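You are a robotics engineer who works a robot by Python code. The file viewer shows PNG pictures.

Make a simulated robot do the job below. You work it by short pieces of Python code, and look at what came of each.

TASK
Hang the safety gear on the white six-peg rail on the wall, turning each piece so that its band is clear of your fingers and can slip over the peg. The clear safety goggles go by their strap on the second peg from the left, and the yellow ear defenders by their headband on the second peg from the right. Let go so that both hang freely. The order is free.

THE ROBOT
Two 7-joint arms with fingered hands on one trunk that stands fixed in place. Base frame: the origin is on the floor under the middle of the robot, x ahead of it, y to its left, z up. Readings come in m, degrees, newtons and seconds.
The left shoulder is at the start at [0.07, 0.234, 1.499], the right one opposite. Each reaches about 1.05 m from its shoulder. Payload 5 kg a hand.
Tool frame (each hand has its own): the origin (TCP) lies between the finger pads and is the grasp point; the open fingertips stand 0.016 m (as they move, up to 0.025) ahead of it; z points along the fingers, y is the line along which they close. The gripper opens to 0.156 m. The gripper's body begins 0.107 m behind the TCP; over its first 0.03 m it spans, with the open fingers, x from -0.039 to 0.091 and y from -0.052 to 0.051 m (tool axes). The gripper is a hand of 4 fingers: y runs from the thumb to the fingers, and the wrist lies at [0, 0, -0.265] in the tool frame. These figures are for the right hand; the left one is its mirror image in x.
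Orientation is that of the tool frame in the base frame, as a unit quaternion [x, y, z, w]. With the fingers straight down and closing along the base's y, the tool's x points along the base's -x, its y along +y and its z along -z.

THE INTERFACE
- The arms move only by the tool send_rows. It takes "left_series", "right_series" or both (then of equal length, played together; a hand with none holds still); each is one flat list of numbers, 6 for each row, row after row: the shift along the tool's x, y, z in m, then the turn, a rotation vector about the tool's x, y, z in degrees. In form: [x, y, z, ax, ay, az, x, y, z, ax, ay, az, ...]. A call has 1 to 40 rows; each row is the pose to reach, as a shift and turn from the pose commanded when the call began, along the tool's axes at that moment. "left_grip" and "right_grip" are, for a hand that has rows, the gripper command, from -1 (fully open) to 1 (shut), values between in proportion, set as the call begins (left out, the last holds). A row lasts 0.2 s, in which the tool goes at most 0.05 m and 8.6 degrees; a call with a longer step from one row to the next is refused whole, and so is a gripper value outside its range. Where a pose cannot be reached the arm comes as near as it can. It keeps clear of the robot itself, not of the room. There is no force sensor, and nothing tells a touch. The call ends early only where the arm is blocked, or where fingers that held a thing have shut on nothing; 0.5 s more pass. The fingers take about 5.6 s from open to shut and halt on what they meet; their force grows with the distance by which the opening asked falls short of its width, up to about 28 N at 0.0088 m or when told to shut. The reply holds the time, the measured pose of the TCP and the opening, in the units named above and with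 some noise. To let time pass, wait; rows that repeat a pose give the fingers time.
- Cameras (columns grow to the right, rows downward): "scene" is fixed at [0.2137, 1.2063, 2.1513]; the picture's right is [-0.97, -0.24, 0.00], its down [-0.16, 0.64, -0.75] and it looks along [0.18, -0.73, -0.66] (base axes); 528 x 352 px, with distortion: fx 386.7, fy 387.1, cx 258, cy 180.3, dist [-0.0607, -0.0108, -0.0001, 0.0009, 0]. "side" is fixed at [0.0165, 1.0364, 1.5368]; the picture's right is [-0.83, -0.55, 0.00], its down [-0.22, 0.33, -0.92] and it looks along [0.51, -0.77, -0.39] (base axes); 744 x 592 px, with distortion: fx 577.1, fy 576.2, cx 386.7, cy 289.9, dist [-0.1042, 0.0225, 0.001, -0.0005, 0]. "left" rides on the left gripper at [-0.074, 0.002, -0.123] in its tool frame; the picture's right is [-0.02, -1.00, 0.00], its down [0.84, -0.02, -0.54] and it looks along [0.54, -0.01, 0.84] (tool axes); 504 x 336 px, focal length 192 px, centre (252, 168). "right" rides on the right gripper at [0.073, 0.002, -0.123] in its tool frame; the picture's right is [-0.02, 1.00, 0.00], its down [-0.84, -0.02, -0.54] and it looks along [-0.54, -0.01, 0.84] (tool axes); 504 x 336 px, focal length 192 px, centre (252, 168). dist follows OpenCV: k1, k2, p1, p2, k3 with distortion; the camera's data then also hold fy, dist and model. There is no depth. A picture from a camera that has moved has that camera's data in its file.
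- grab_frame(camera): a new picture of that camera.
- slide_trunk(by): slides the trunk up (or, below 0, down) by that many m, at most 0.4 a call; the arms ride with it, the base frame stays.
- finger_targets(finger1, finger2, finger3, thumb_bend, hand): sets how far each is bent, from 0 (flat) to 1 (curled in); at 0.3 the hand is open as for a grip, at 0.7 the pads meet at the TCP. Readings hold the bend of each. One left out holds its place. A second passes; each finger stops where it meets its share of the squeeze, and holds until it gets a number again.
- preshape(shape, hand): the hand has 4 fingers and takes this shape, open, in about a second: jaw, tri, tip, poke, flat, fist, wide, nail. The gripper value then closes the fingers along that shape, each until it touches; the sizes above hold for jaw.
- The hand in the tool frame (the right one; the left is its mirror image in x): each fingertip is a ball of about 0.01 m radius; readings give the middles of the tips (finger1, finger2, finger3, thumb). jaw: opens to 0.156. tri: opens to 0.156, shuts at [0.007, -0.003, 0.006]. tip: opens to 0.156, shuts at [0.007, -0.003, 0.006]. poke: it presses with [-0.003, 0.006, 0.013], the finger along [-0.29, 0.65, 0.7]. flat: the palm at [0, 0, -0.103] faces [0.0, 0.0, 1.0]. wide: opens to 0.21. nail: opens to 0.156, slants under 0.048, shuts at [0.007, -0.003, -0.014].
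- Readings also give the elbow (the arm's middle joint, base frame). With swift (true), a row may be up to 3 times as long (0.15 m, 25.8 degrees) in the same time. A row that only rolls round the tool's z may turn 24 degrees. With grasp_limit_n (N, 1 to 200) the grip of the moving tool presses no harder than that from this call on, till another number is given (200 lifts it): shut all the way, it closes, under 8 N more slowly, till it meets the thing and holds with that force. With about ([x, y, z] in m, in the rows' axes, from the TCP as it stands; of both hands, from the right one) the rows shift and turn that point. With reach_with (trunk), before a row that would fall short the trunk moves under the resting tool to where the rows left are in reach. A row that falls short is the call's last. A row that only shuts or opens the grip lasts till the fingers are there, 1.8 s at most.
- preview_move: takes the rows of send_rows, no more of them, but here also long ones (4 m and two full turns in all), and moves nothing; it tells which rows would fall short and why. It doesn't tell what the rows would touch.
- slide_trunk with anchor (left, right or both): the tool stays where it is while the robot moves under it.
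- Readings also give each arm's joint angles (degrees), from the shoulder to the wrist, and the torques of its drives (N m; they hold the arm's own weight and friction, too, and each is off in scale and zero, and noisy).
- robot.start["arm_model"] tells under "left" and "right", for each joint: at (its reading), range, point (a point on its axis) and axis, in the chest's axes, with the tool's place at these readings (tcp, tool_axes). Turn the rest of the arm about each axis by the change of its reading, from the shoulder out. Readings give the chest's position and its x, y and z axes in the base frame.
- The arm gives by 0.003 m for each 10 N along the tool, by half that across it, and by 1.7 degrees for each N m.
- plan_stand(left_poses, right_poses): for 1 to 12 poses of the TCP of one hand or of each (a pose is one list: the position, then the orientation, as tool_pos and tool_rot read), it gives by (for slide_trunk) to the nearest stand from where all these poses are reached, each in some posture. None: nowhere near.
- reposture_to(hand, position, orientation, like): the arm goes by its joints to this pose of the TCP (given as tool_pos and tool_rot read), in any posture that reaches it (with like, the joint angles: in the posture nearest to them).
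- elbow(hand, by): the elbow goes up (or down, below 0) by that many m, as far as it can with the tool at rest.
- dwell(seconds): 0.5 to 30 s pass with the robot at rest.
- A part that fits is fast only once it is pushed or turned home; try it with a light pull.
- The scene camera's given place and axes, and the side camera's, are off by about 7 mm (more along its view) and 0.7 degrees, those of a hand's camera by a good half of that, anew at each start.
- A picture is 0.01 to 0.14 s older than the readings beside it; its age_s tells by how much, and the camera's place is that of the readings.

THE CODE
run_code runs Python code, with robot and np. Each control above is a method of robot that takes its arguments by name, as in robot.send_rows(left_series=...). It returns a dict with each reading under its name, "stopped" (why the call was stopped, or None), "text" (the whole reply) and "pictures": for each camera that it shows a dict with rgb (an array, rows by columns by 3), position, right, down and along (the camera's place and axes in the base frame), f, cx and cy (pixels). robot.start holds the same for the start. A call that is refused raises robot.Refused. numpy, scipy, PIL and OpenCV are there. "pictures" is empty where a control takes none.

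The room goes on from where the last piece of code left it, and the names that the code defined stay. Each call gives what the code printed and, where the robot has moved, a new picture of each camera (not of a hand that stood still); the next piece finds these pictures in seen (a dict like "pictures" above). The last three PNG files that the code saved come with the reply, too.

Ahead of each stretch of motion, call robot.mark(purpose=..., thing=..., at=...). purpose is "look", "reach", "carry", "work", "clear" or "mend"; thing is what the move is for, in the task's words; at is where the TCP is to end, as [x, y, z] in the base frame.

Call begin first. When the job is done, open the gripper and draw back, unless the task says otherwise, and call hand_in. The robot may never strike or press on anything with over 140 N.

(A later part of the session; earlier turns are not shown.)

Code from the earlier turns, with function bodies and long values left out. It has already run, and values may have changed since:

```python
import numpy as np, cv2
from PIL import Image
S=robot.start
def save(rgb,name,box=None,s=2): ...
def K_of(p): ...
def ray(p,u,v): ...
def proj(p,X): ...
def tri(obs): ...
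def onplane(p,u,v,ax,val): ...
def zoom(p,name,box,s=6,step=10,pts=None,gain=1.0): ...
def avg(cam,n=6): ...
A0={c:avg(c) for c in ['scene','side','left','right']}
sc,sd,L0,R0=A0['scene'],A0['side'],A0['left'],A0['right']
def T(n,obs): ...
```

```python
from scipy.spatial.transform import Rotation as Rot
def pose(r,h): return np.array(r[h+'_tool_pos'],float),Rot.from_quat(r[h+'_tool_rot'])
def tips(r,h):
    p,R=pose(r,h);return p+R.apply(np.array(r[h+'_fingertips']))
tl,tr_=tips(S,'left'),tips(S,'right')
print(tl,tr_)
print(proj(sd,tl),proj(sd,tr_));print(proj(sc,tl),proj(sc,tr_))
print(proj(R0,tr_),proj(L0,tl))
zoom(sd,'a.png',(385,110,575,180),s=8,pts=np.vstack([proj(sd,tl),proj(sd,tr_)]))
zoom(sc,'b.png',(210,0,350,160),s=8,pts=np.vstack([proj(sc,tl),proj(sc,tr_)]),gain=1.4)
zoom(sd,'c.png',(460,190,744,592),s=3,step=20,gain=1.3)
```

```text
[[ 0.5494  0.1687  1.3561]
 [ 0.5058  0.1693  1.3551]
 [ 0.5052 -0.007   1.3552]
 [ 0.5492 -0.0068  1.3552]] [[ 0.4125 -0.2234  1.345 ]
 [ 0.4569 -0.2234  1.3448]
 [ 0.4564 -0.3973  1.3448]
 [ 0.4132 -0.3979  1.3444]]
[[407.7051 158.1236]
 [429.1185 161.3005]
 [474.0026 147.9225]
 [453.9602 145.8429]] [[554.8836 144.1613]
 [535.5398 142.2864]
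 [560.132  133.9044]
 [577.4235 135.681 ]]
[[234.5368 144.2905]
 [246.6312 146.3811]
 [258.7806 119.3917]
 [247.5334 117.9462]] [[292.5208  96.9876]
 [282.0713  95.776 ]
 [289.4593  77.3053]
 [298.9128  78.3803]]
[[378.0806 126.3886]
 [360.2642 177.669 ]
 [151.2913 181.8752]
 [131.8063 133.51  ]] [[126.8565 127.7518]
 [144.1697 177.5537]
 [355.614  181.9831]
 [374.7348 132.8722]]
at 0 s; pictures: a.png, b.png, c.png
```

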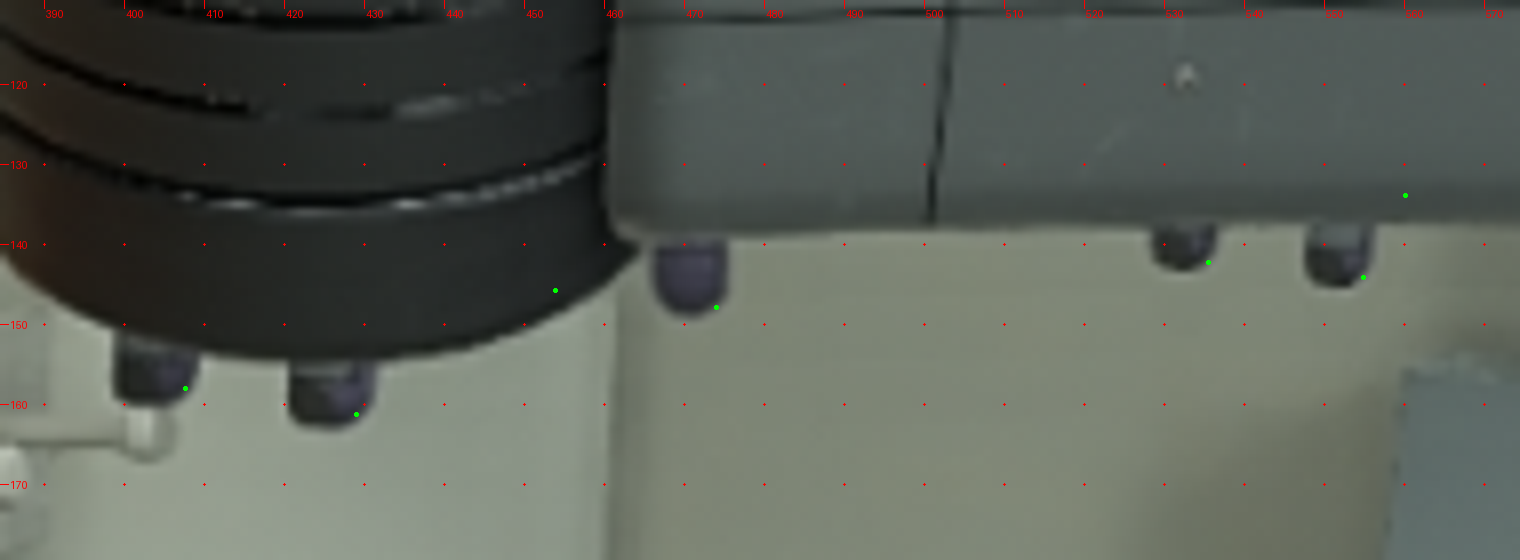

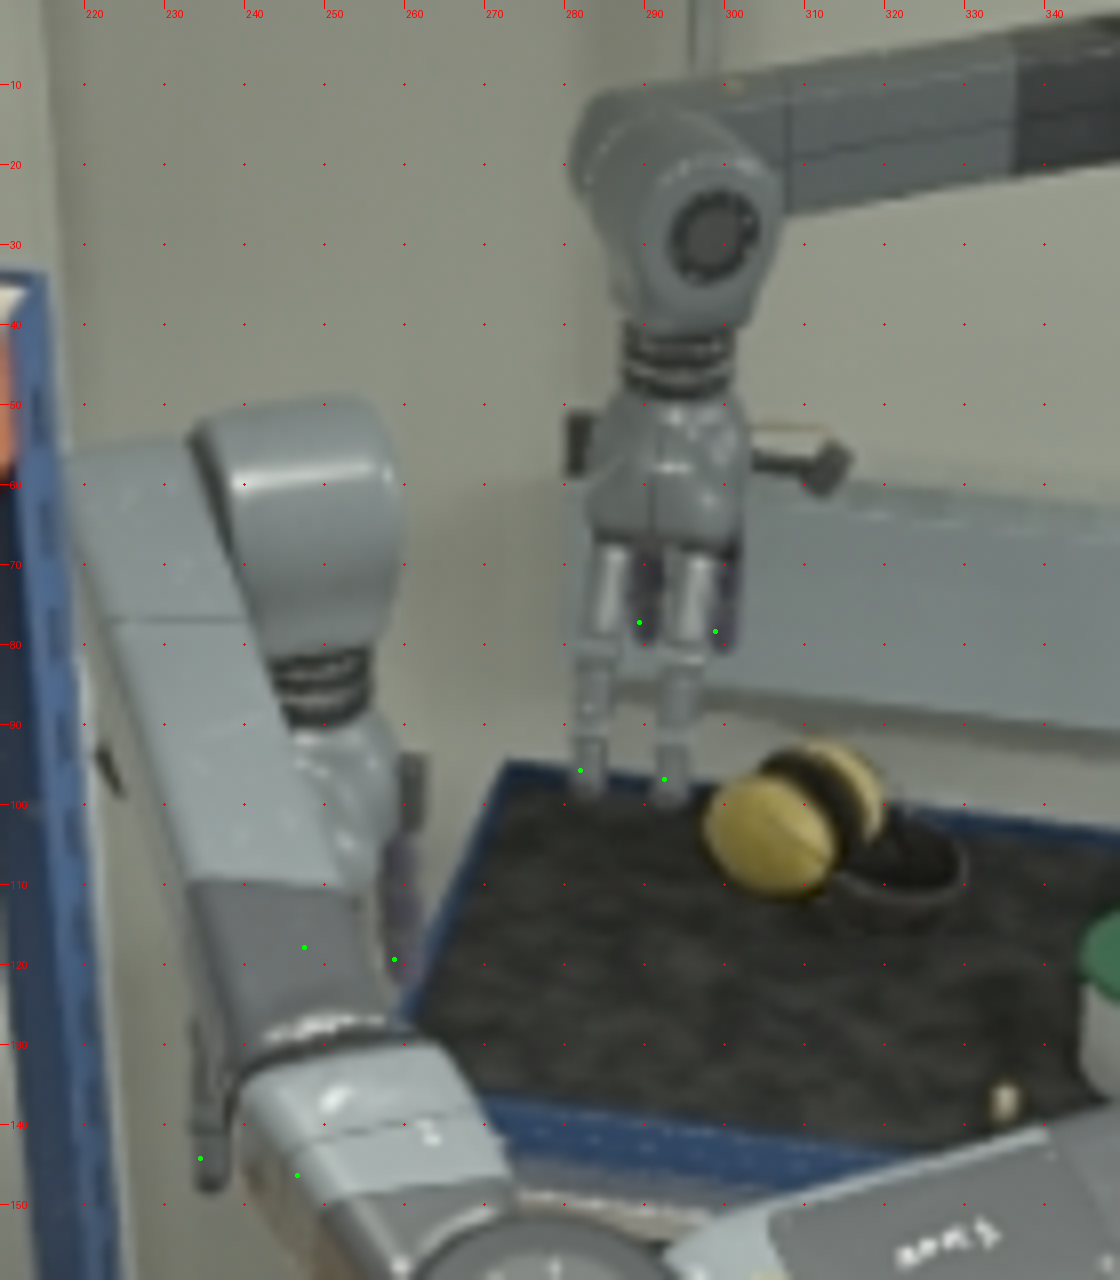

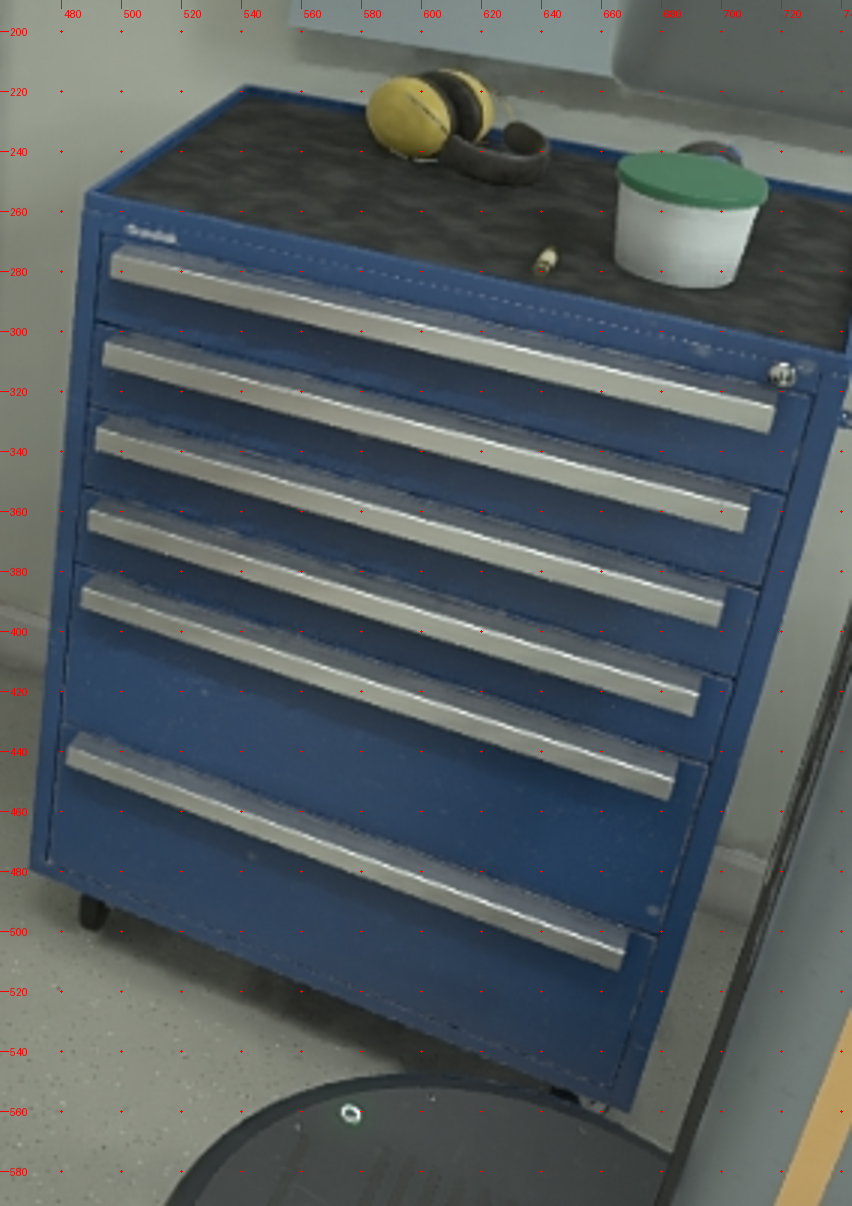

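```python
zoom(sc,'a.png',(240,180,420,352),s=7,gain=1.5)
zoom(L0,'b.png',(200,0,504,230),s=4.5,step=20,gain=1.4,pts=proj(L0,tl))
zoom(R0,'c.png',(90,0,504,200),s=3.6,step=20,gain=1.4,pts=proj(R0,tr_))
```

```text
at 0 s; pictures: a.png, b.png, c.png
```

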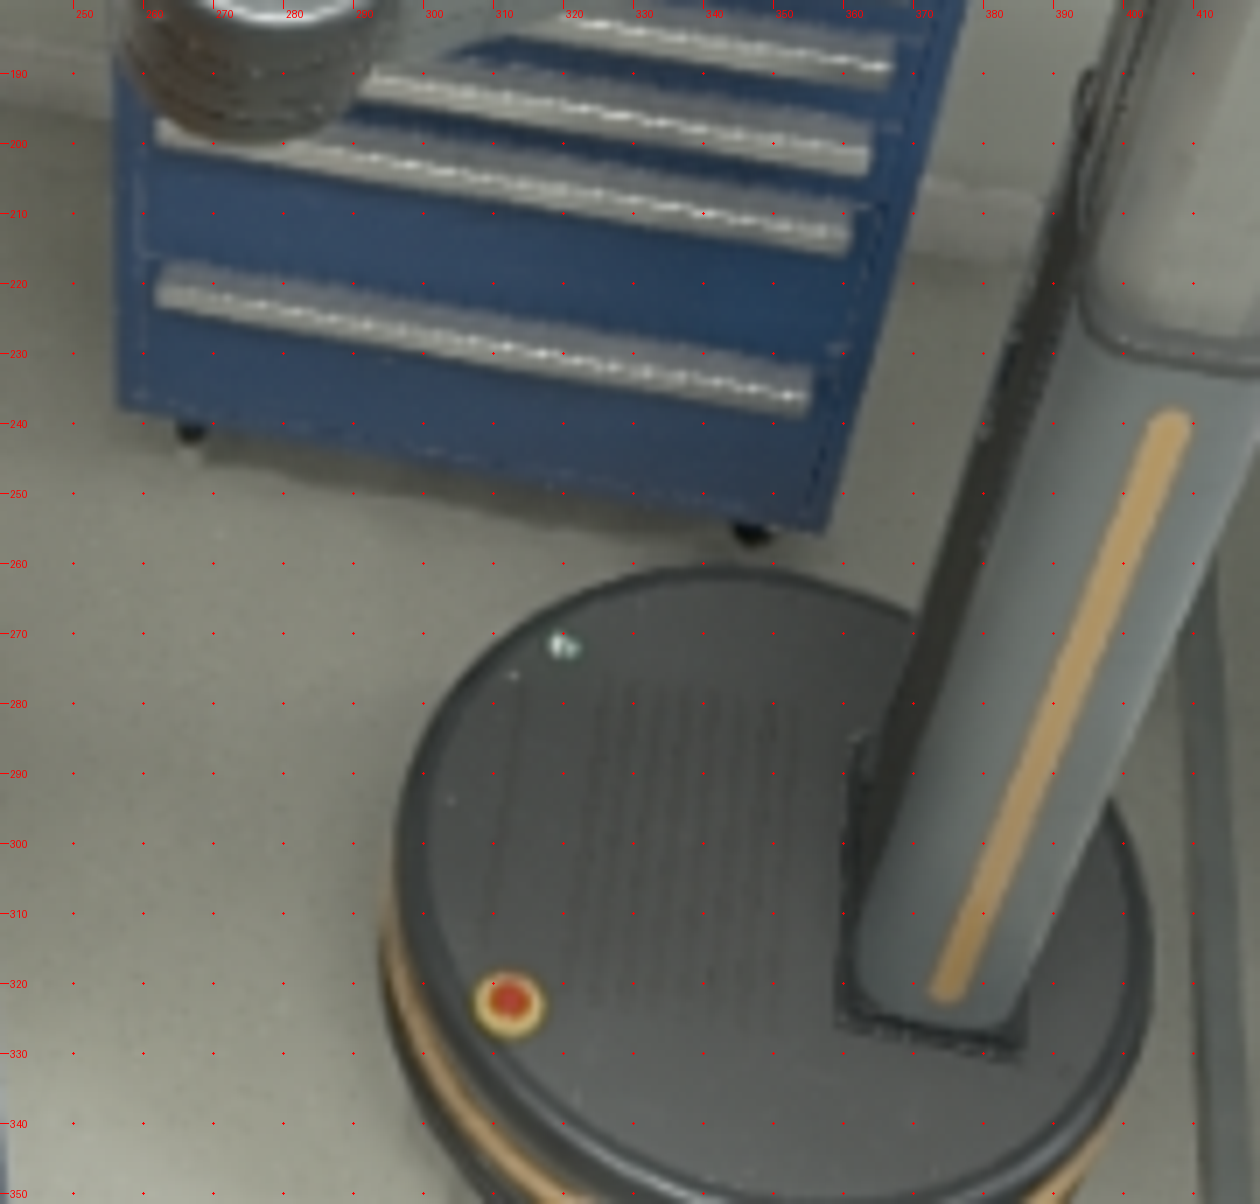

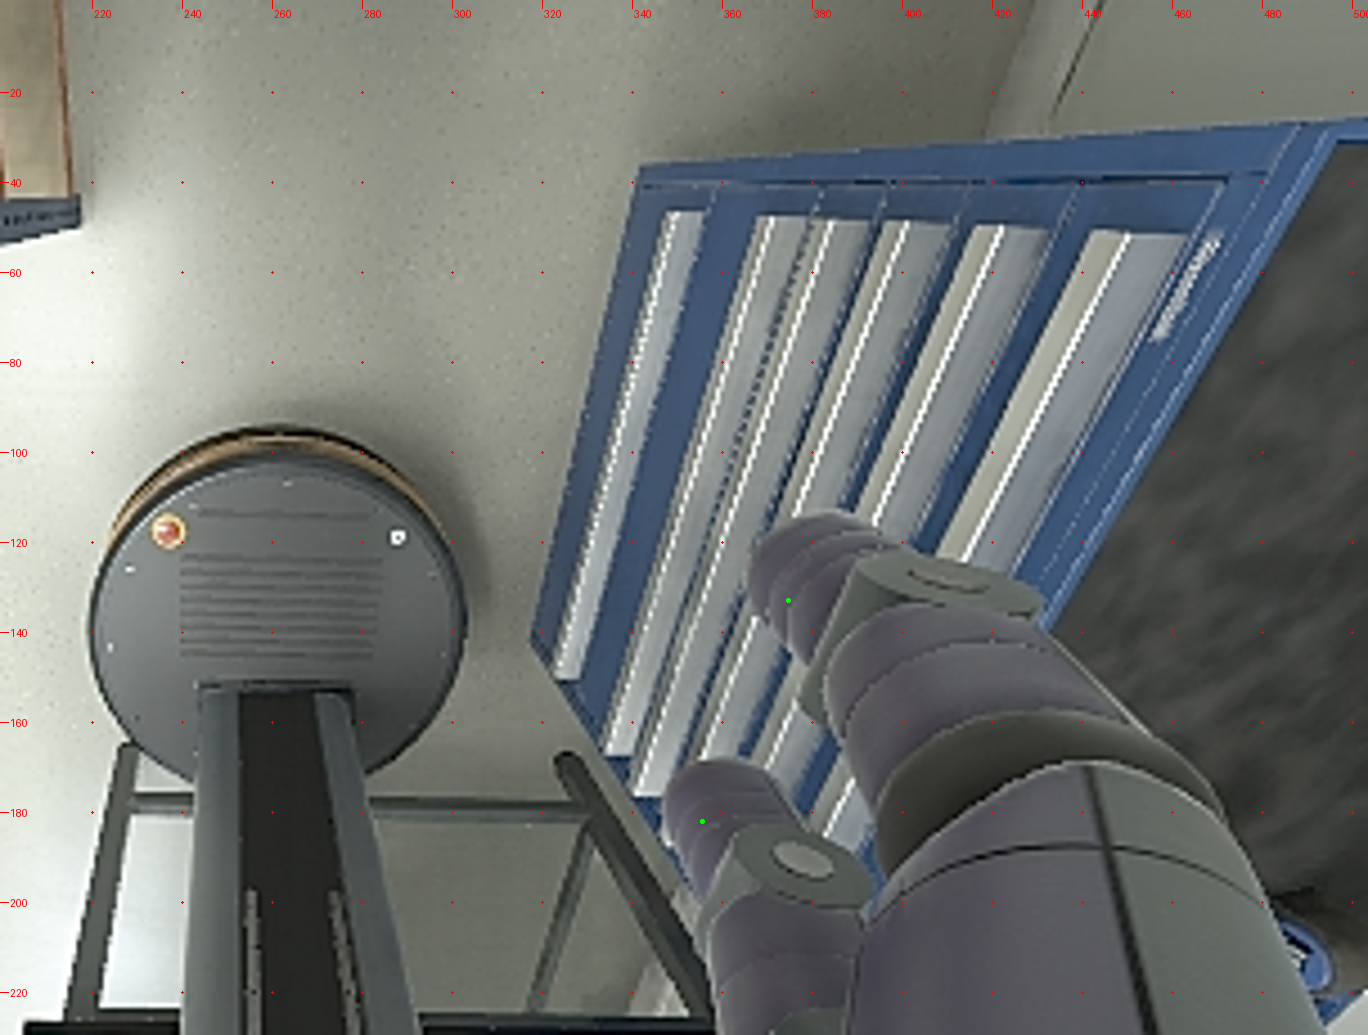

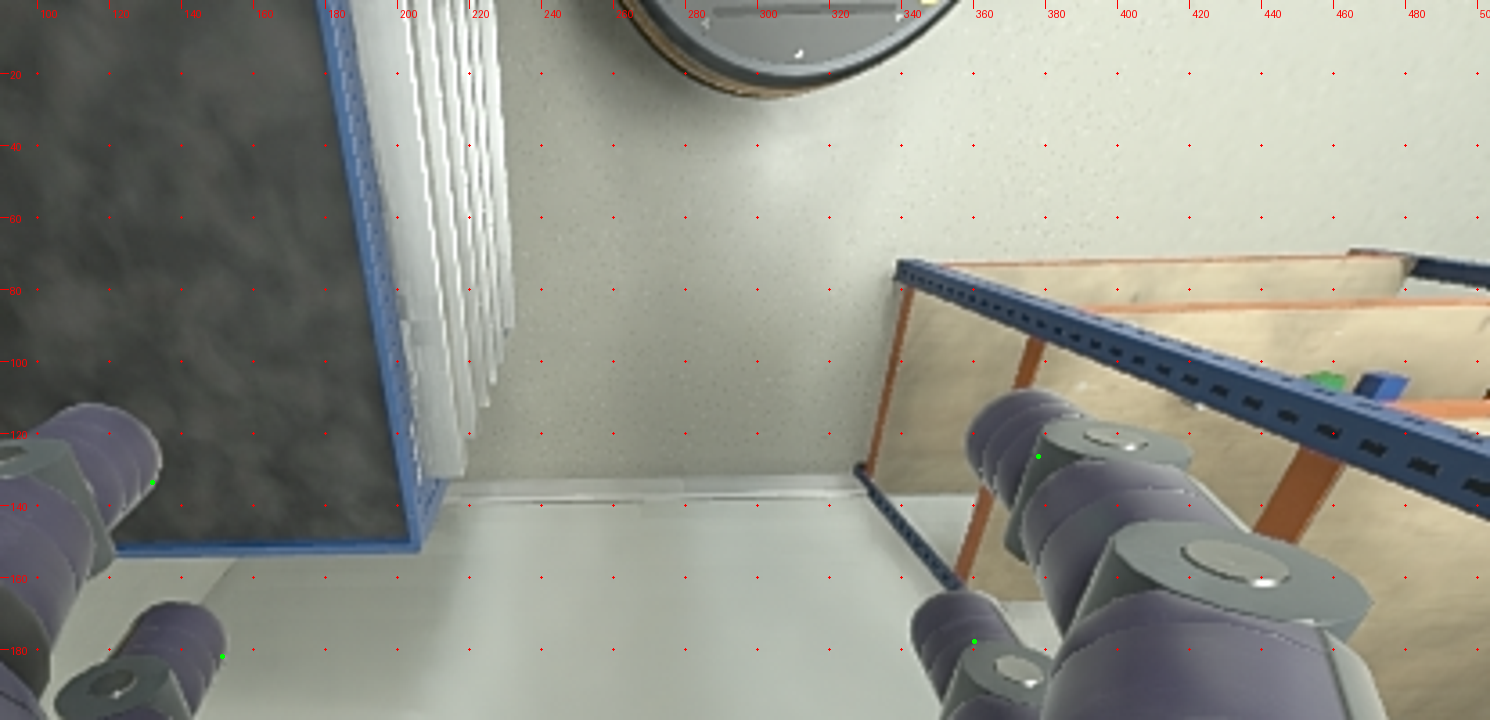

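```python
zoom(sc,'a.png',(40,140,250,352),s=5.5,gain=1.0)
zoom(sd,'b.png',(0,120,380,310),s=4,step=20)
zoom(sd,'c.png',(180,470,400,592),s=6,step=10,gain=1.2)
```

```text
at 0 s; pictures: a.png, b.png, c.png
```

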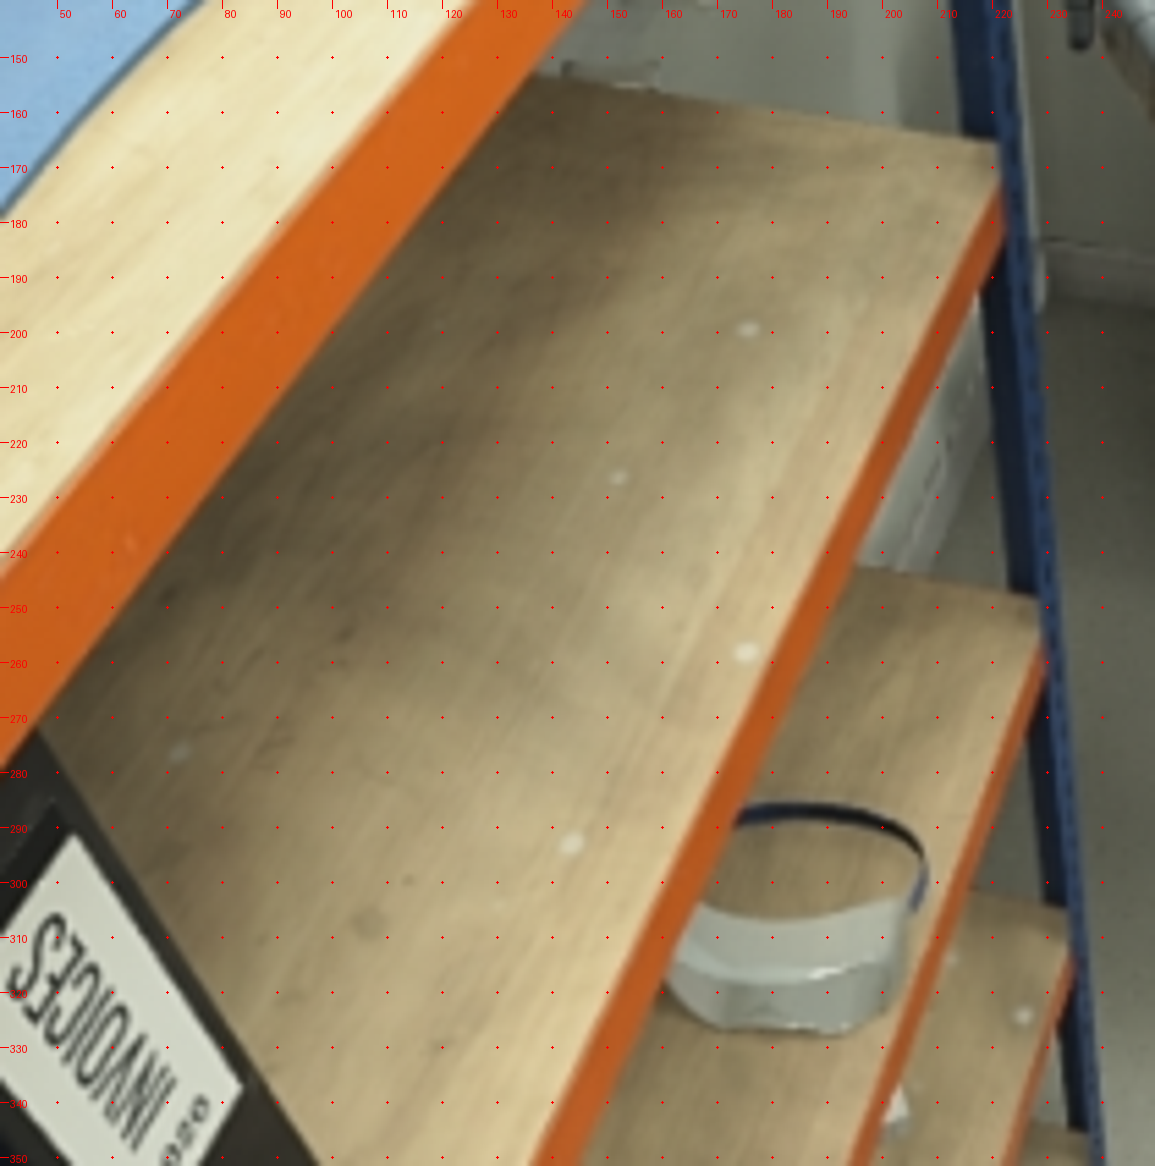

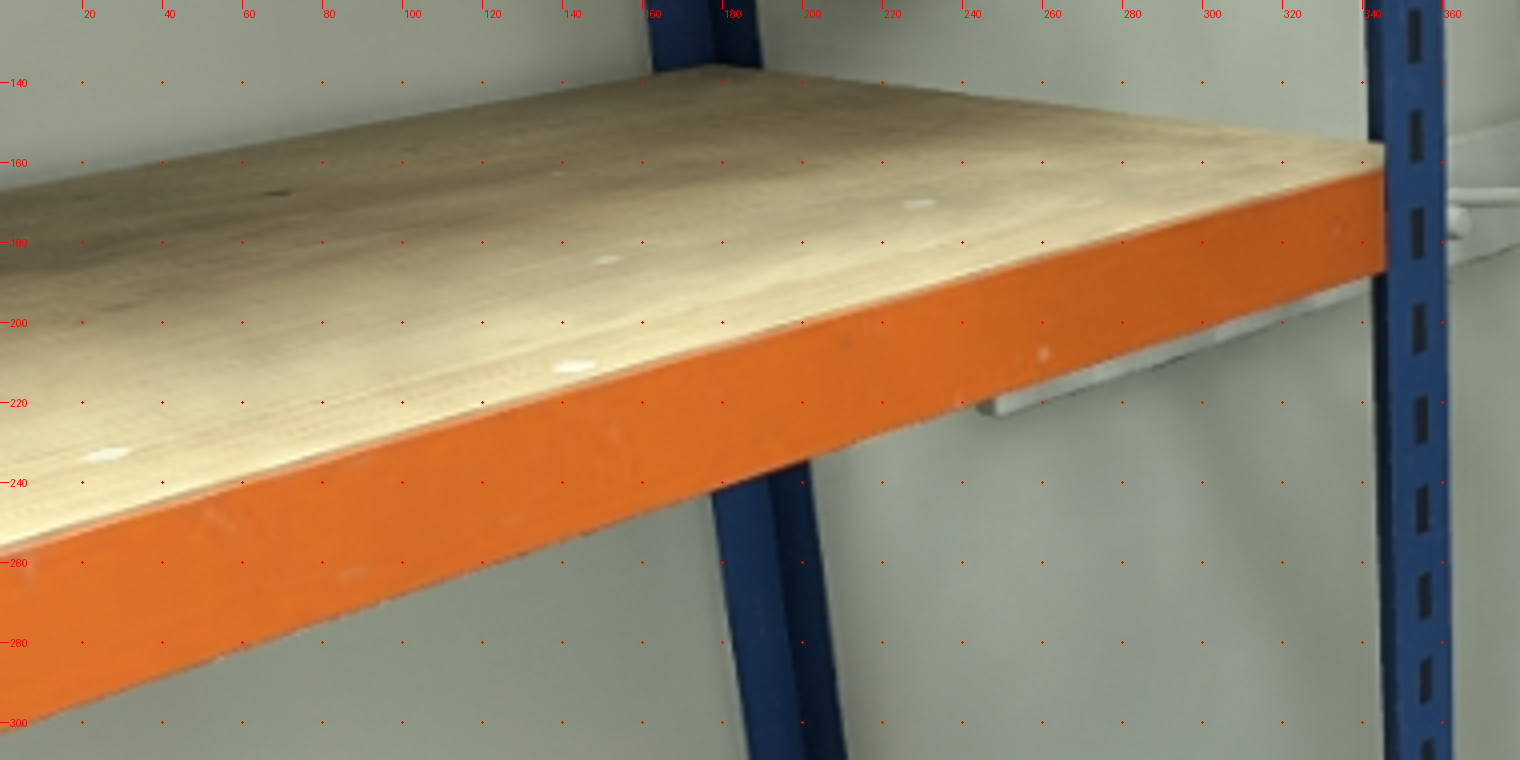

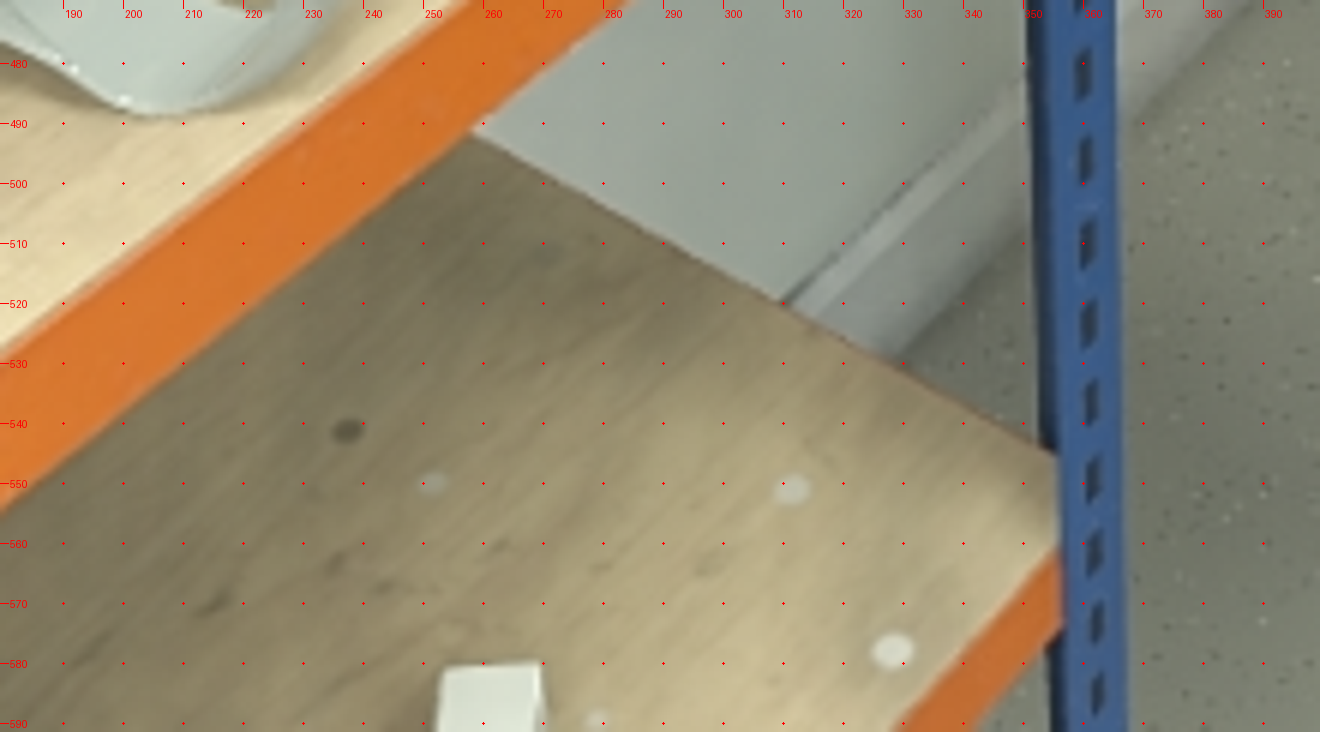

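```python
def side_by_side(names,out):
    ims=[Image.open(n) for n in names];W=sum(i.width for i in ims);H=max(i.height for i in ims)
    o=Image.new('RGB',(W,H));x=0
    for i in ims:o.paste(i,(x,0));x+=i.width
    o.save(out)
def sph_outline(p,C,r,n=40):
    d=C-p['position'];D=np.linalg.norm(d);d=d/D
    a=np.cross(d,[0.3,0.2,1]);a/=np.linalg.norm(a);b=np.cross(d,a);s=r/D
    t=np.linspace(0,2*np.pi,n,endpoint=False)
    return proj(p,p['position']+np.sqrt(1-s*s)*d+s*(np.cos(t)[:,None]*a+np.sin(t)[:,None]*b))
for p,t,o in [(R0,tr_,'a.png'),(L0,tl,'b.png')]:
    pts=np.vstack([sph_outline(p,c,0.01) for c in t])
    zoom(p,'/tmp/t1.png',(90,100,170,200),s=9,gain=1.5,pts=pts)
    zoom(p,'/tmp/t2.png',(330,100,410,200),s=9,gain=1.5,pts=pts)
    side_by_side(['/tmp/t1.png','/tmp/t2.png'],o)
r=robot.preview_move(right_series=[0,-0.3,0.1,0,0,0]);print(r)
print(robot.grab_frame(camera='left').keys())
```

```text
{'stopped': None, 'text': 'every row is in reach\nright fingertips at the last pose, as now bent (base frame): [[0.413, -0.523, 1.244], [0.457, -0.523, 1.244], [0.456, -0.697, 1.244], [0.412, -0.697, 1.244]]', 'every row is in reach': '', 'right fingertips at the last pose, as now bent (base frame)': [[0.413, -0.523, 1.244], [0.457, -0.523, 1.244], [0.456, -0.697, 1.244], [0.412, -0.697, 1.244]], 'pictures': {}}
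dict_keys(['stopped', 'text', 'taken', 'pictures'])
at 0 s; pictures: scene, side, t1.png, t2.png, b.png
```

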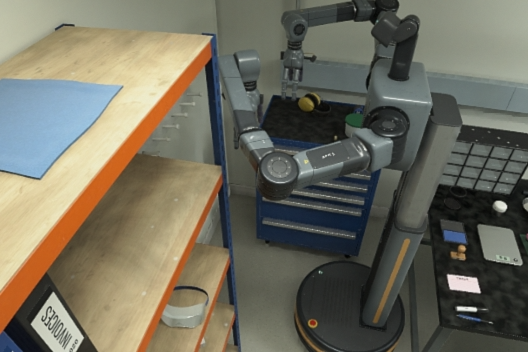

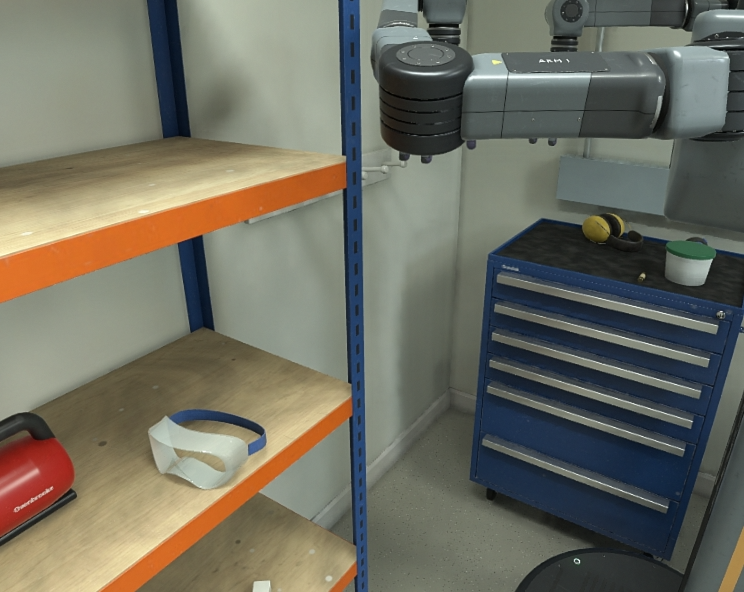

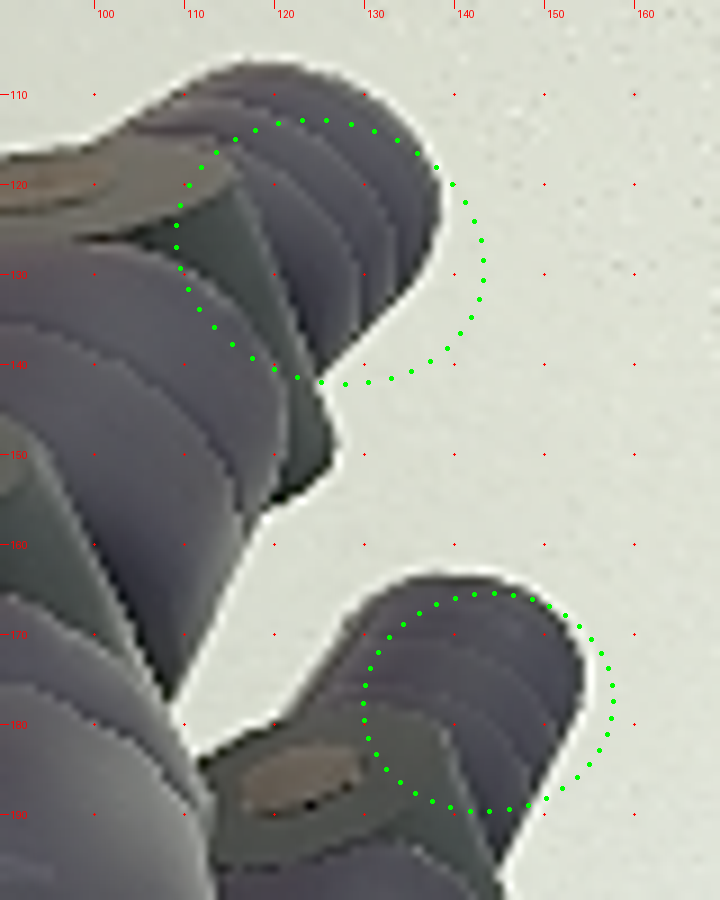

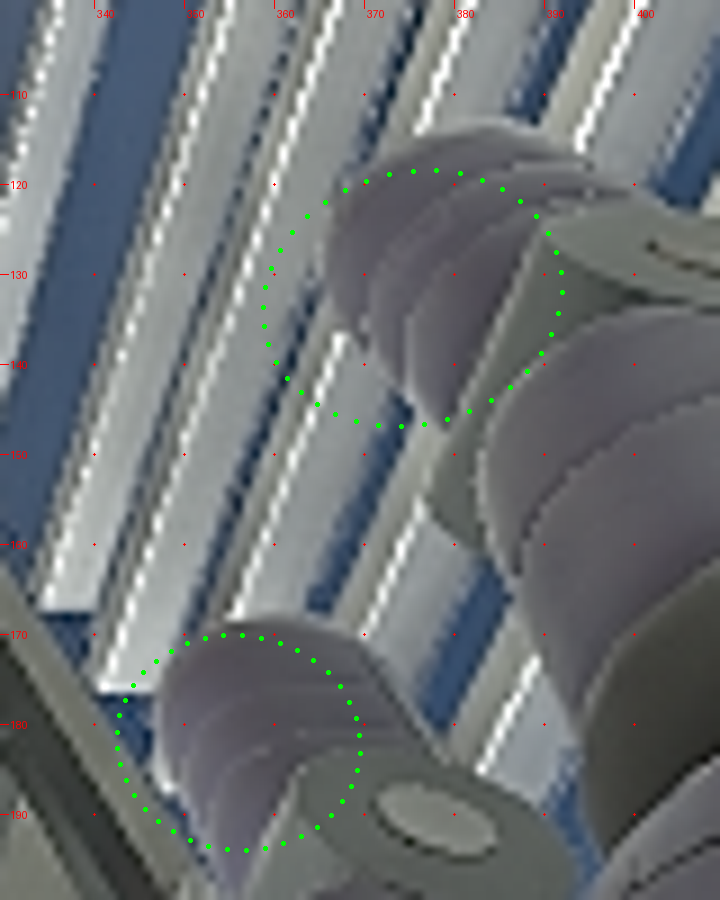

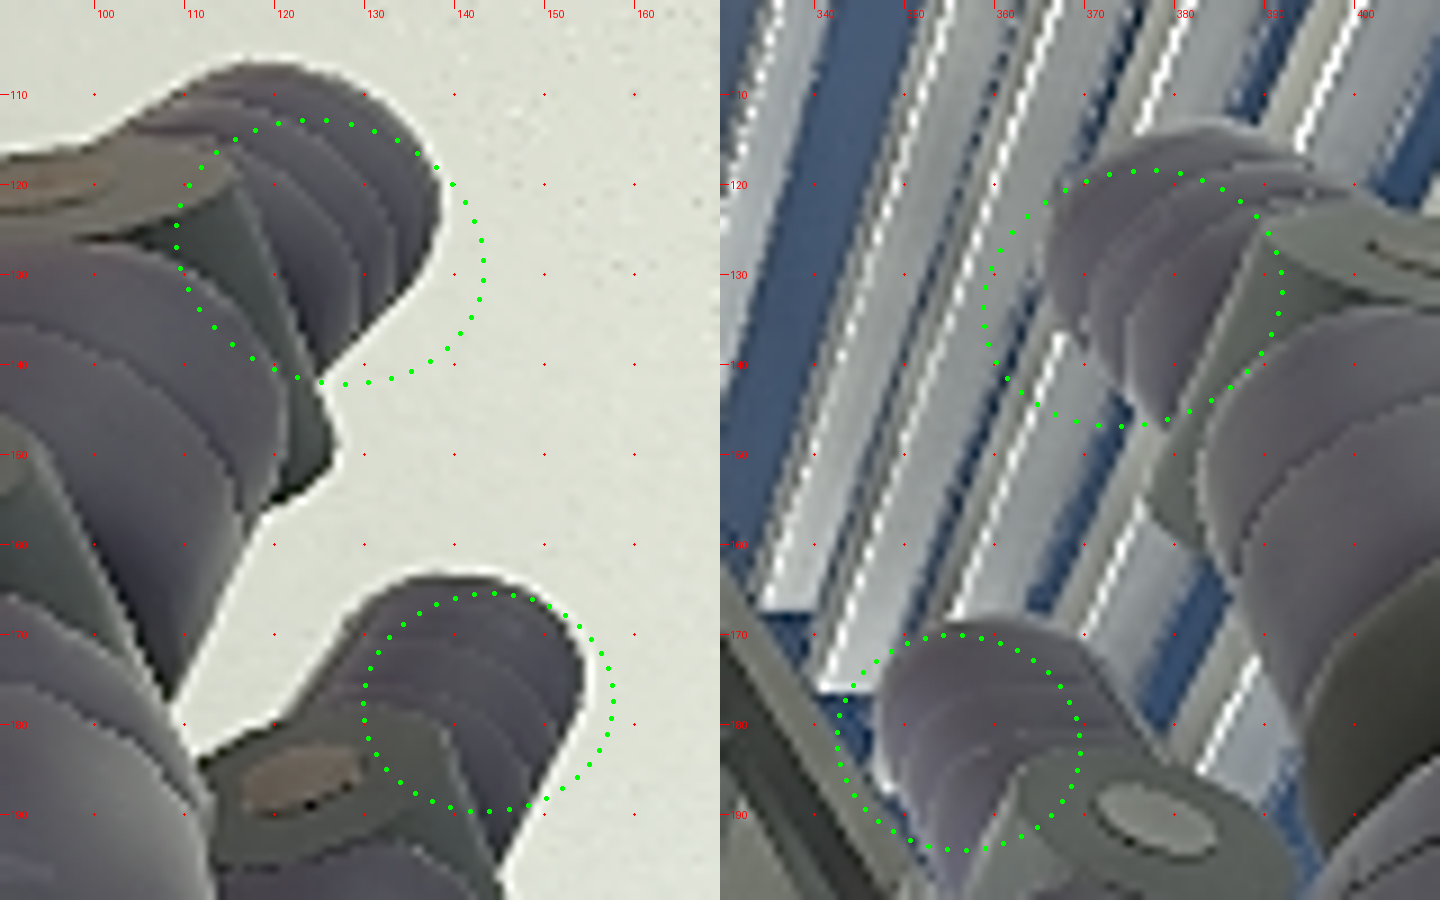

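View /workdir/runs/start0/a.png

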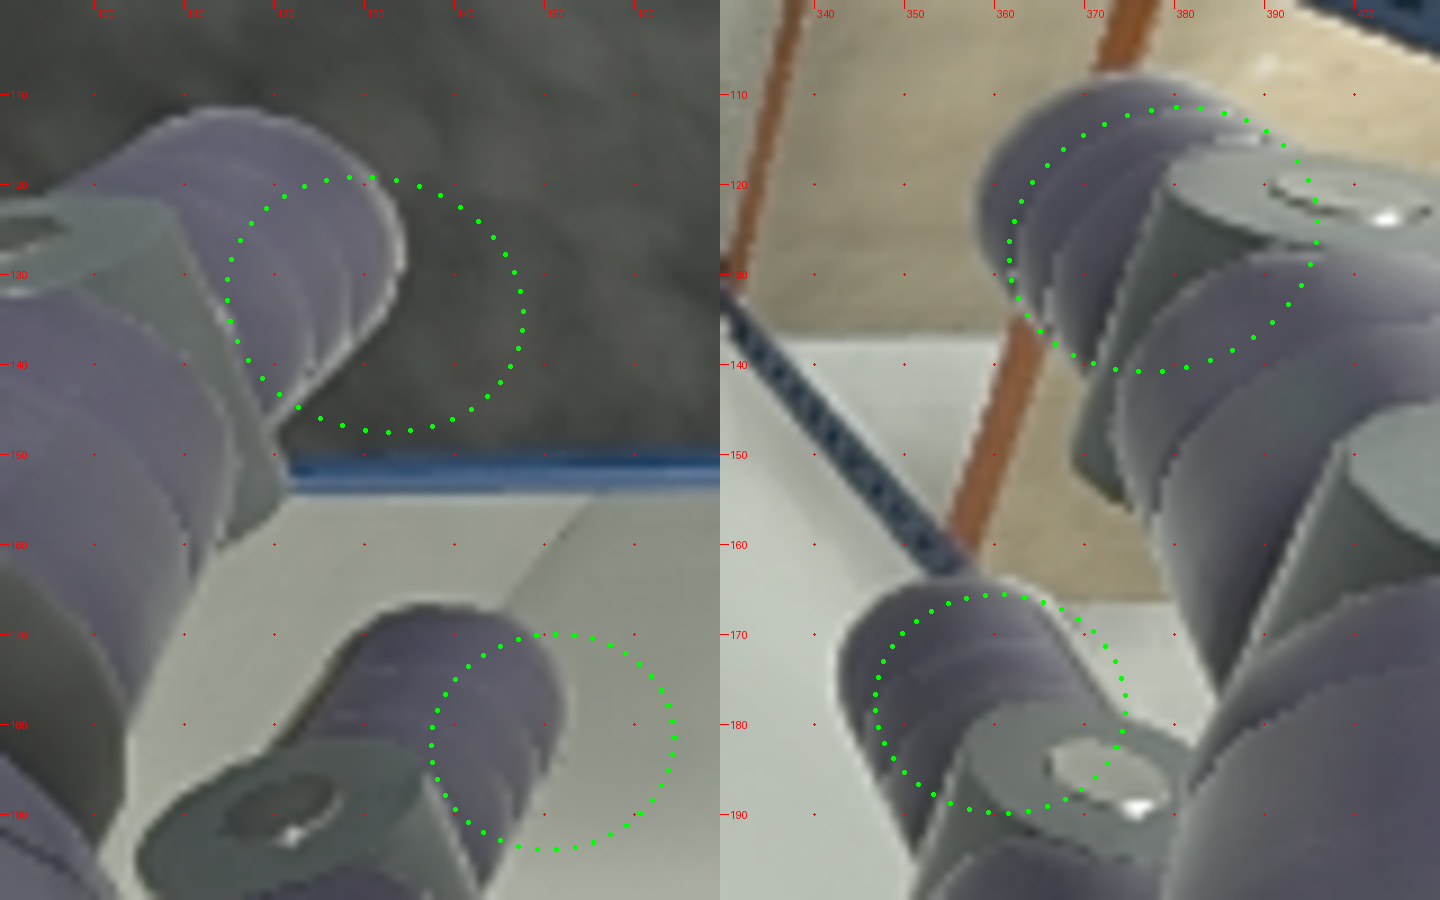

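```python
from scipy.optimize import least_squares
for k,p in A0.items(): p['cam']=k
CAMS=['scene','side','left','right']
CAL={c:np.zeros(6) for c in CAMS}
def corr(p,d=None):
    d=CAL[p['cam']] if d is None else d
    M=np.stack([p['right'],p['down'],p['along']],1)
    u,_,vt=np.linalg.svd(M);M=u@vt
    q=dict(p);q['position']=np.array(p['position'])+M@d[:3]
    M2=M@Rot.from_rotvec(d[3:]).as_matrix()
    q['right'],q['down'],q['along']=M2.T
    q['cam']=None
    return q
LM={
'spot1':[(sc,175.6,199.4),(sd,229,170.3)],'spot2':[(sc,151.9,226.5),(sd,151.4,184.3)],
'spot3':[(sc,175.3,258.1),(sd,143,211)],'spot4':[(sc,143.4,293),(sd,26.3,233)],
'spot5':[(sc,225.6,324.1),(sd,328.2,577.8)],'spot6':[(sd,311.4,551),(sc,212.3,313.7),(L0,179.5,25.5)],
'green':[(sc,320,271.7),(sd,576.3,560.7),(L0,287.7,118.8)],'estop':[(sc,312.3,322.3),(L0,236.7,117.7)],
'screw':[(sc,304,293.8),(L0,263.3,106.8),(R0,311.5,14.5)],'screw2':[(sc,313,276),(sd,558.6,565),(R0,285.3,6)],
'cbl':[(sc,256.3,238),(sd,469.7,479),(L0,341.7,36)],'cbr':[(sc,357.7,256),(sd,669.3,560),(L0,317.3,141.3)],
'ctf':[(R0,205.5,152.5),(sd,488.5,253.5),(L0,494,26.5)],
'hl':[(sc,262,221),(sd,482.5,439.5),(L0,350,46.6)],'hr':[(sc,355,236.2),(sd,667.5,507),(L0,323.8,150.3)],
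'p6':[(R0,219.8,283.5),(sc,200,94),(sd,403.3,163.5)],'p5':[(R0,257.3,283.3),(sc,193,103.2),(sd,384.3,169)],
'p4':[(R0,294.8,282.9),(sc,185.5,114),(sd,363.2,175)],'p3':[(R0,332.3,282.5),(sc,177,125.7)],
'wire':[(R0,35.5,75.5),(sd,594.7,220.3)],'wireb':[(R0,42,43),(sd,609.5,234.5)],'brass':[(sc,335,137),(sd,641.5,276)],
}
KN=[(sd,tl[0],404,155),(sd,tl[1],425.7,157.8),(sd,tl[2],470.7,144.5),(sd,tr_[1],532.2,139.2),(sd,tr_[0],551.6,141.2),
(sc,tl[0],235.8,146.1),(sc,tr_[0],293.3,98.3),(sc,tr_[1],282.8,97),(sc,tr_[2],290.3,78.2),(sc,tr_[3],299.8,79.2)]
SIL=[(R0,tr_[3],[(116,111.2),(124,113.8),(130.5,119),(134.5,127),(132.5,134)]),
(R0,tr_[2],[(137,166.4),(144,167.5),(150,172),(152.3,178)]),
(R0,tr_[0],[(377,107.3),(368,109.3),(361,115),(358,122.5),(360,129.5)]),
(R0,tr_[1],[(357,163.5),(349,165),(344,169.5),(342.7,175)]),
(L0,tl[0],[(119,106.3),(128,108.6),(135,114),(138.6,122),(136.5,129.5)]),
(L0,tl[1],[(139,163.1),(147,164.7),(152.5,169),(154.6,175)]),
(L0,tl[3],[(384,112.4),(375,115),(368,120.5),(365,128),(367,135.5)]),
(L0,tl[2],[(361,167.7),(353,169.3),(348,174),(346.5,180)])]
def BA(show=True):
    names=list(LM);X0=np.array([tri([(corr(p),u,v) for p,u,v in LM[n]])[0] for n in names])
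    def res(x,verbose=False):
        cal={c:x[6*i:6*i+6] for i,c in enumerate(CAMS)};dz=x[24];X=dict(zip(names,x[25:].reshape(-1,3)))
        cache={}
        def C(p):
            if id(p) not in cache: cache[id(p)]=corr(p,cal[p['cam']])
            return cache[id(p)]
        r=[]
        for c in CAMS:
            k=1 if c in('scene','side') else .6
            r+=list(cal[c][:3]/(k*np.array([.006,.006,.01])))+list(cal[c][3:]/np.radians(.6*k))
        r.append(dz/.002)
        for n in names:
            e=[proj(C(p),X[n])[0]-[u,v] for p,u,v in LM[n]]
            if verbose:print(n,X[n],np.round(np.ravel(e),1))
            r+=list(np.ravel(e)/.5)
        for p,Q,u,v in KN:
            e=proj(C(p),Q+[0,0,dz])[0]-[u,v];r+=list(e/.6)
            if verbose:print('kn',np.round(e,1),end=' ')
        for p,Q,pp in SIL:
            for u,v in pp:
                o,d=ray(C(p),u,v);e=np.linalg.norm(np.cross(Q+[0,0,dz]-o,d))-.01;r.append(e/.0015)
                if verbose:print(round(e*1000,1),end=' ')
        for n in['spot2','spot3','spot4']: r.append((X[n][2]-X['spot1'][2])/.0005)
        pg=[n for n in['p1','p2','p3','p4','p5','p6'] if n in X]
        for a,b in zip(pg,pg[1:]): r.append((X[a][2]-X[b][2])/.0005)
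        for a,b,c in zip(pg,pg[1:],pg[2:]): r+=list((X[a]-2*X[b]+X[c])/.0005)
        return np.array(r)
    x0=np.concatenate([np.concatenate([CAL[c] for c in CAMS]),[0],X0.ravel()])
    s=least_squares(res,x0,loss='soft_l1',f_scale=2,x_scale=.01)
    for i,c in enumerate(CAMS):
        CAL[c]=s.x[6*i:6*i+6];print(c,CAL[c][:3]*1000,np.degrees(CAL[c][3:]))
    print('dz',s.x[24])
    if show:res(s.x,True)
    return dict(zip(names,s.x[25:].reshape(-1,3)))
XL=BA()
```

```text
scene [-3.0517 -0.7038 -5.3022] [ 0.0861 -0.1241  0.4398]
side [ 3.5571 -2.984   1.261 ] [-0.4785  0.2141 -0.1483]
left [-1.952   1.9497  6.0823] [-0.1142  0.4062  0.3628]
right [5.0546 1.7656 5.8869] [-0.2564  0.3595 -0.3104]
dz -7.566578106323651e-05
spot1 [0.6424 0.4849 1.3729] [-0.2  0.1  0.1  0. ]
spot2 [0.6645 0.5979 1.3728] [-0.  0.  0. -0.]
spot3 [0.5614 0.6821 1.3729] [-0.  0.  0.  0.]
spot4 [0.5954 0.7935 1.3728] [ 0.1 -0.1 -0.  -0. ]
spot5 [0.5727 0.4022 0.5225] [-0.1  0.2  0.1 -0.1]
spot6 [0.6482 0.3659 0.5203] [ 0.2 -0.  -0.2  0.2 -0.1 -0.2]
green [ 0.1864 -0.171   0.2591] [ 0.1  0.2 -0.1 -0.1  0.1  0.1]
estop [0.1889 0.1602 0.2648] [-0.2  0.1  0.1  0.2]
screw [ 0.259  -0.0067  0.255 ] [-0.5 -0.  -0.1  0.1 -0.1 -0.2]
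screw2 [ 0.224  -0.1379  0.2519] [-0.2  0.   0.  -0.  -0.  -0.1]
cbl [ 0.6407 -0.4566  0.1161] [ 0.1 -0.3 -0.2  0.1  0.   0.1]
cbr [-0.0407 -0.4555  0.1165] [-0.1 -0.2 -0.2  0.2  0.2  0.6]
ctf [ 0.6367 -0.4463  0.969 ] [ 0.2 -0.1 -0.4  0.4  0.4  0.3]
hl [ 0.5924 -0.4223  0.335 ] [ 0.2 -0.3  0.1  0.  -0.2 -0.3]
hr [ 0.0073 -0.42    0.3403] [ 0.4  0.1  0.  -0.1 -0.2 -0.5]
p6 [ 0.9041 -0.4011  1.2099] [ 0.1  0.2  0.4 -0.3 -0.1 -0.1]
p5 [ 0.9044 -0.3015  1.21  ] [-0.1  0.1  0.2  0.5 -0.1 -0. ]
p4 [ 0.9048 -0.202   1.2101] [-0.1  0.1 -0.   0.4  0.1  0.2]
p3 [ 0.9051 -0.1024  1.2102] [-0.1  0.2  0.1  0.4]
wire [ 0.4151 -0.748   1.0362] [ 0.   0.   0.1 -0. ]
wireb [ 0.36   -0.7282  1.0056] [ 0.   0.   0.1 -0. ]
brass [ 0.2194 -0.5268  0.9683] [-0.1  0.   0.  -0. ]
kn [-0.1 -0.2] kn [-0.4  0.2] kn [-0.1  0.1] kn [ 0.3 -0.2] kn [ 0.3 -0.3] kn [ 0.3 -0.7] kn [ 0.  -0.5] kn [ 0.1 -0.4] kn [-0.2 -0.1] kn [-0.3 -0.1] 0.8 0.4 0.1 0.0 -0.6 0.1 -0.4 -0.9 -0.9 -0.7 -0.4 -0.2 -0.0 -0.3 -0.5 -0.1 0.1 -0.1 0.6 0.5 0.3 -0.1 -0.9 0.1 -0.1 -0.1 -0.1 -0.1 -0.6 -0.5 -0.5 -0.4 -0.8 -0.6 -0.3 0.1
at 0 s; pictures: none, as the robot has not moved
```

```python
def T(n,obs):
    X,e=tri([(corr(p),u,v) for p,u,v in obs]);print(n,X,np.round(e,4));return X
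def OP(n,p,u,v,ax,val):
    X=onplane(corr(p),u,v,ax,val);print(n,X);return X
T('b6',[(R0,223,294),(sc,186,94),(sd,381,164)])
T('b5',[(R0,257,293.3),(sc,179,103.5)])
T('b4',[(R0,291.7,292.7),(sc,171,114.5)])
T('b3',[(R0,326,292.3),(sc,162,126)])
OP('p2',sc,168,138.7,2,1.21);OP('p1',sc,157.7,153,2,1.21)
OP('rail left bottom',sd,248.5,223.5,0,0.978)
OP('rail right bottom',R0,209,277,0,0.978);OP('rail right top',R0,204.5,309.5,0,0.978)
for u,v in [(345,161.5),(100,229),(0,256.5),(345.5,155.3),(178,135.3)]:OP('upper',sd,u,v,2,1.373)
for u,v in [(351.5,395.5),(296,440),(204,510),(351,383.5),(203,326.3)]:OP('mid',sd,u,v,2,0.947)
for u,v in [(229,255.5),(193.5,351),(228.5,248)]:OP('mid sc',sc,u,v,2,0.947)
T('strap end top',[(sc,205.3,302.8),(sd,247.8,444.5)])
T('strap end bot',[(sc,205.3,305.7),(sd,248,455.3)])
T('cab corner back',[(sc,273,94.7),(sd,542,218)])
OP('cab back',sd,542,218,2,0.969);OP('cab back',R0,8,85,2,0.969)
T('cup near',[(R0,37,72),(sd,595.5,228),(sc,305.5,103.5)])
OP('wall corner floor',sd,450.5,407,2,0);OP('wall floor R',sd,697,493,2,0);OP('wall floor',sd,330,530,2,0)
OP('duct',sd,557,199,1,-0.95);OP('duct',sd,560,156,1,-0.95)
T('duct corner',[(sd,557,199),(R0,12,157)])
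```

```text
b6 [ 0.9831 -0.402   1.1995] [0.001  0.0006 0.0005]
b5 [ 0.9796 -0.3023  1.2013] [0. 0.]
b4 [ 0.9784 -0.2013  1.2009] [0.0004 0.0004]
b3 [ 0.9792 -0.1017  1.2008] [0.0001 0.0001]
p2 [ 0.906  -0.0041  1.21  ]
p1 [0.9067 0.0982 1.21  ]
rail left bottom [0.978  0.1496 1.1531]
rail right bottom [ 0.978  -0.4512  1.1538]
rail right top [ 0.978  -0.4474  1.2412]
upper [0.5429 0.3463 1.373 ]
upper [0.5413 0.7457 1.373 ]
upper [0.5454 0.8409 1.373 ]
upper [0.5734 0.3051 1.373 ]
upper [0.9906 0.3041 1.373 ]
mid [0.5517 0.3327 0.947 ]
mid [0.5495 0.486  0.947 ]
mid [0.5516 0.6758 0.947 ]
mid [0.5763 0.3012 0.947 ]
mid [0.9945 0.3005 0.947 ]
mid sc [0.5502 0.334  0.947 ]
mid sc [0.5524 0.7246 0.947 ]
mid sc [0.5626 0.2991 0.947 ]
strap end top [0.5584 0.5775 0.9942] [0.0005 0.0005]
strap end bot [0.5613 0.5768 0.9726] [0.001 0.001]
cab corner back [ 0.6323 -0.8963  0.9703] [0.0004 0.0004]
cab back [ 0.6335 -0.9012  0.969 ]
cab back [ 0.442  -0.8964  0.969 ]
cup near [ 0.4137 -0.7714  1.006 ] [0.0019 0.0011 0.0013]
wall corner floor [ 0.9779 -0.9628  0.    ]
wall floor R [-0.0807 -0.9685  0.    ]
wall floor [ 0.9785 -0.0808  0.    ]
duct [ 0.602  -0.95    1.0327]
duct [ 0.6083 -0.95    1.1844]
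duct corner [ 0.5984 -0.9267  1.0391] [0.0032 0.0032]
at 0 s; pictures: none, as the robot has not moved
```

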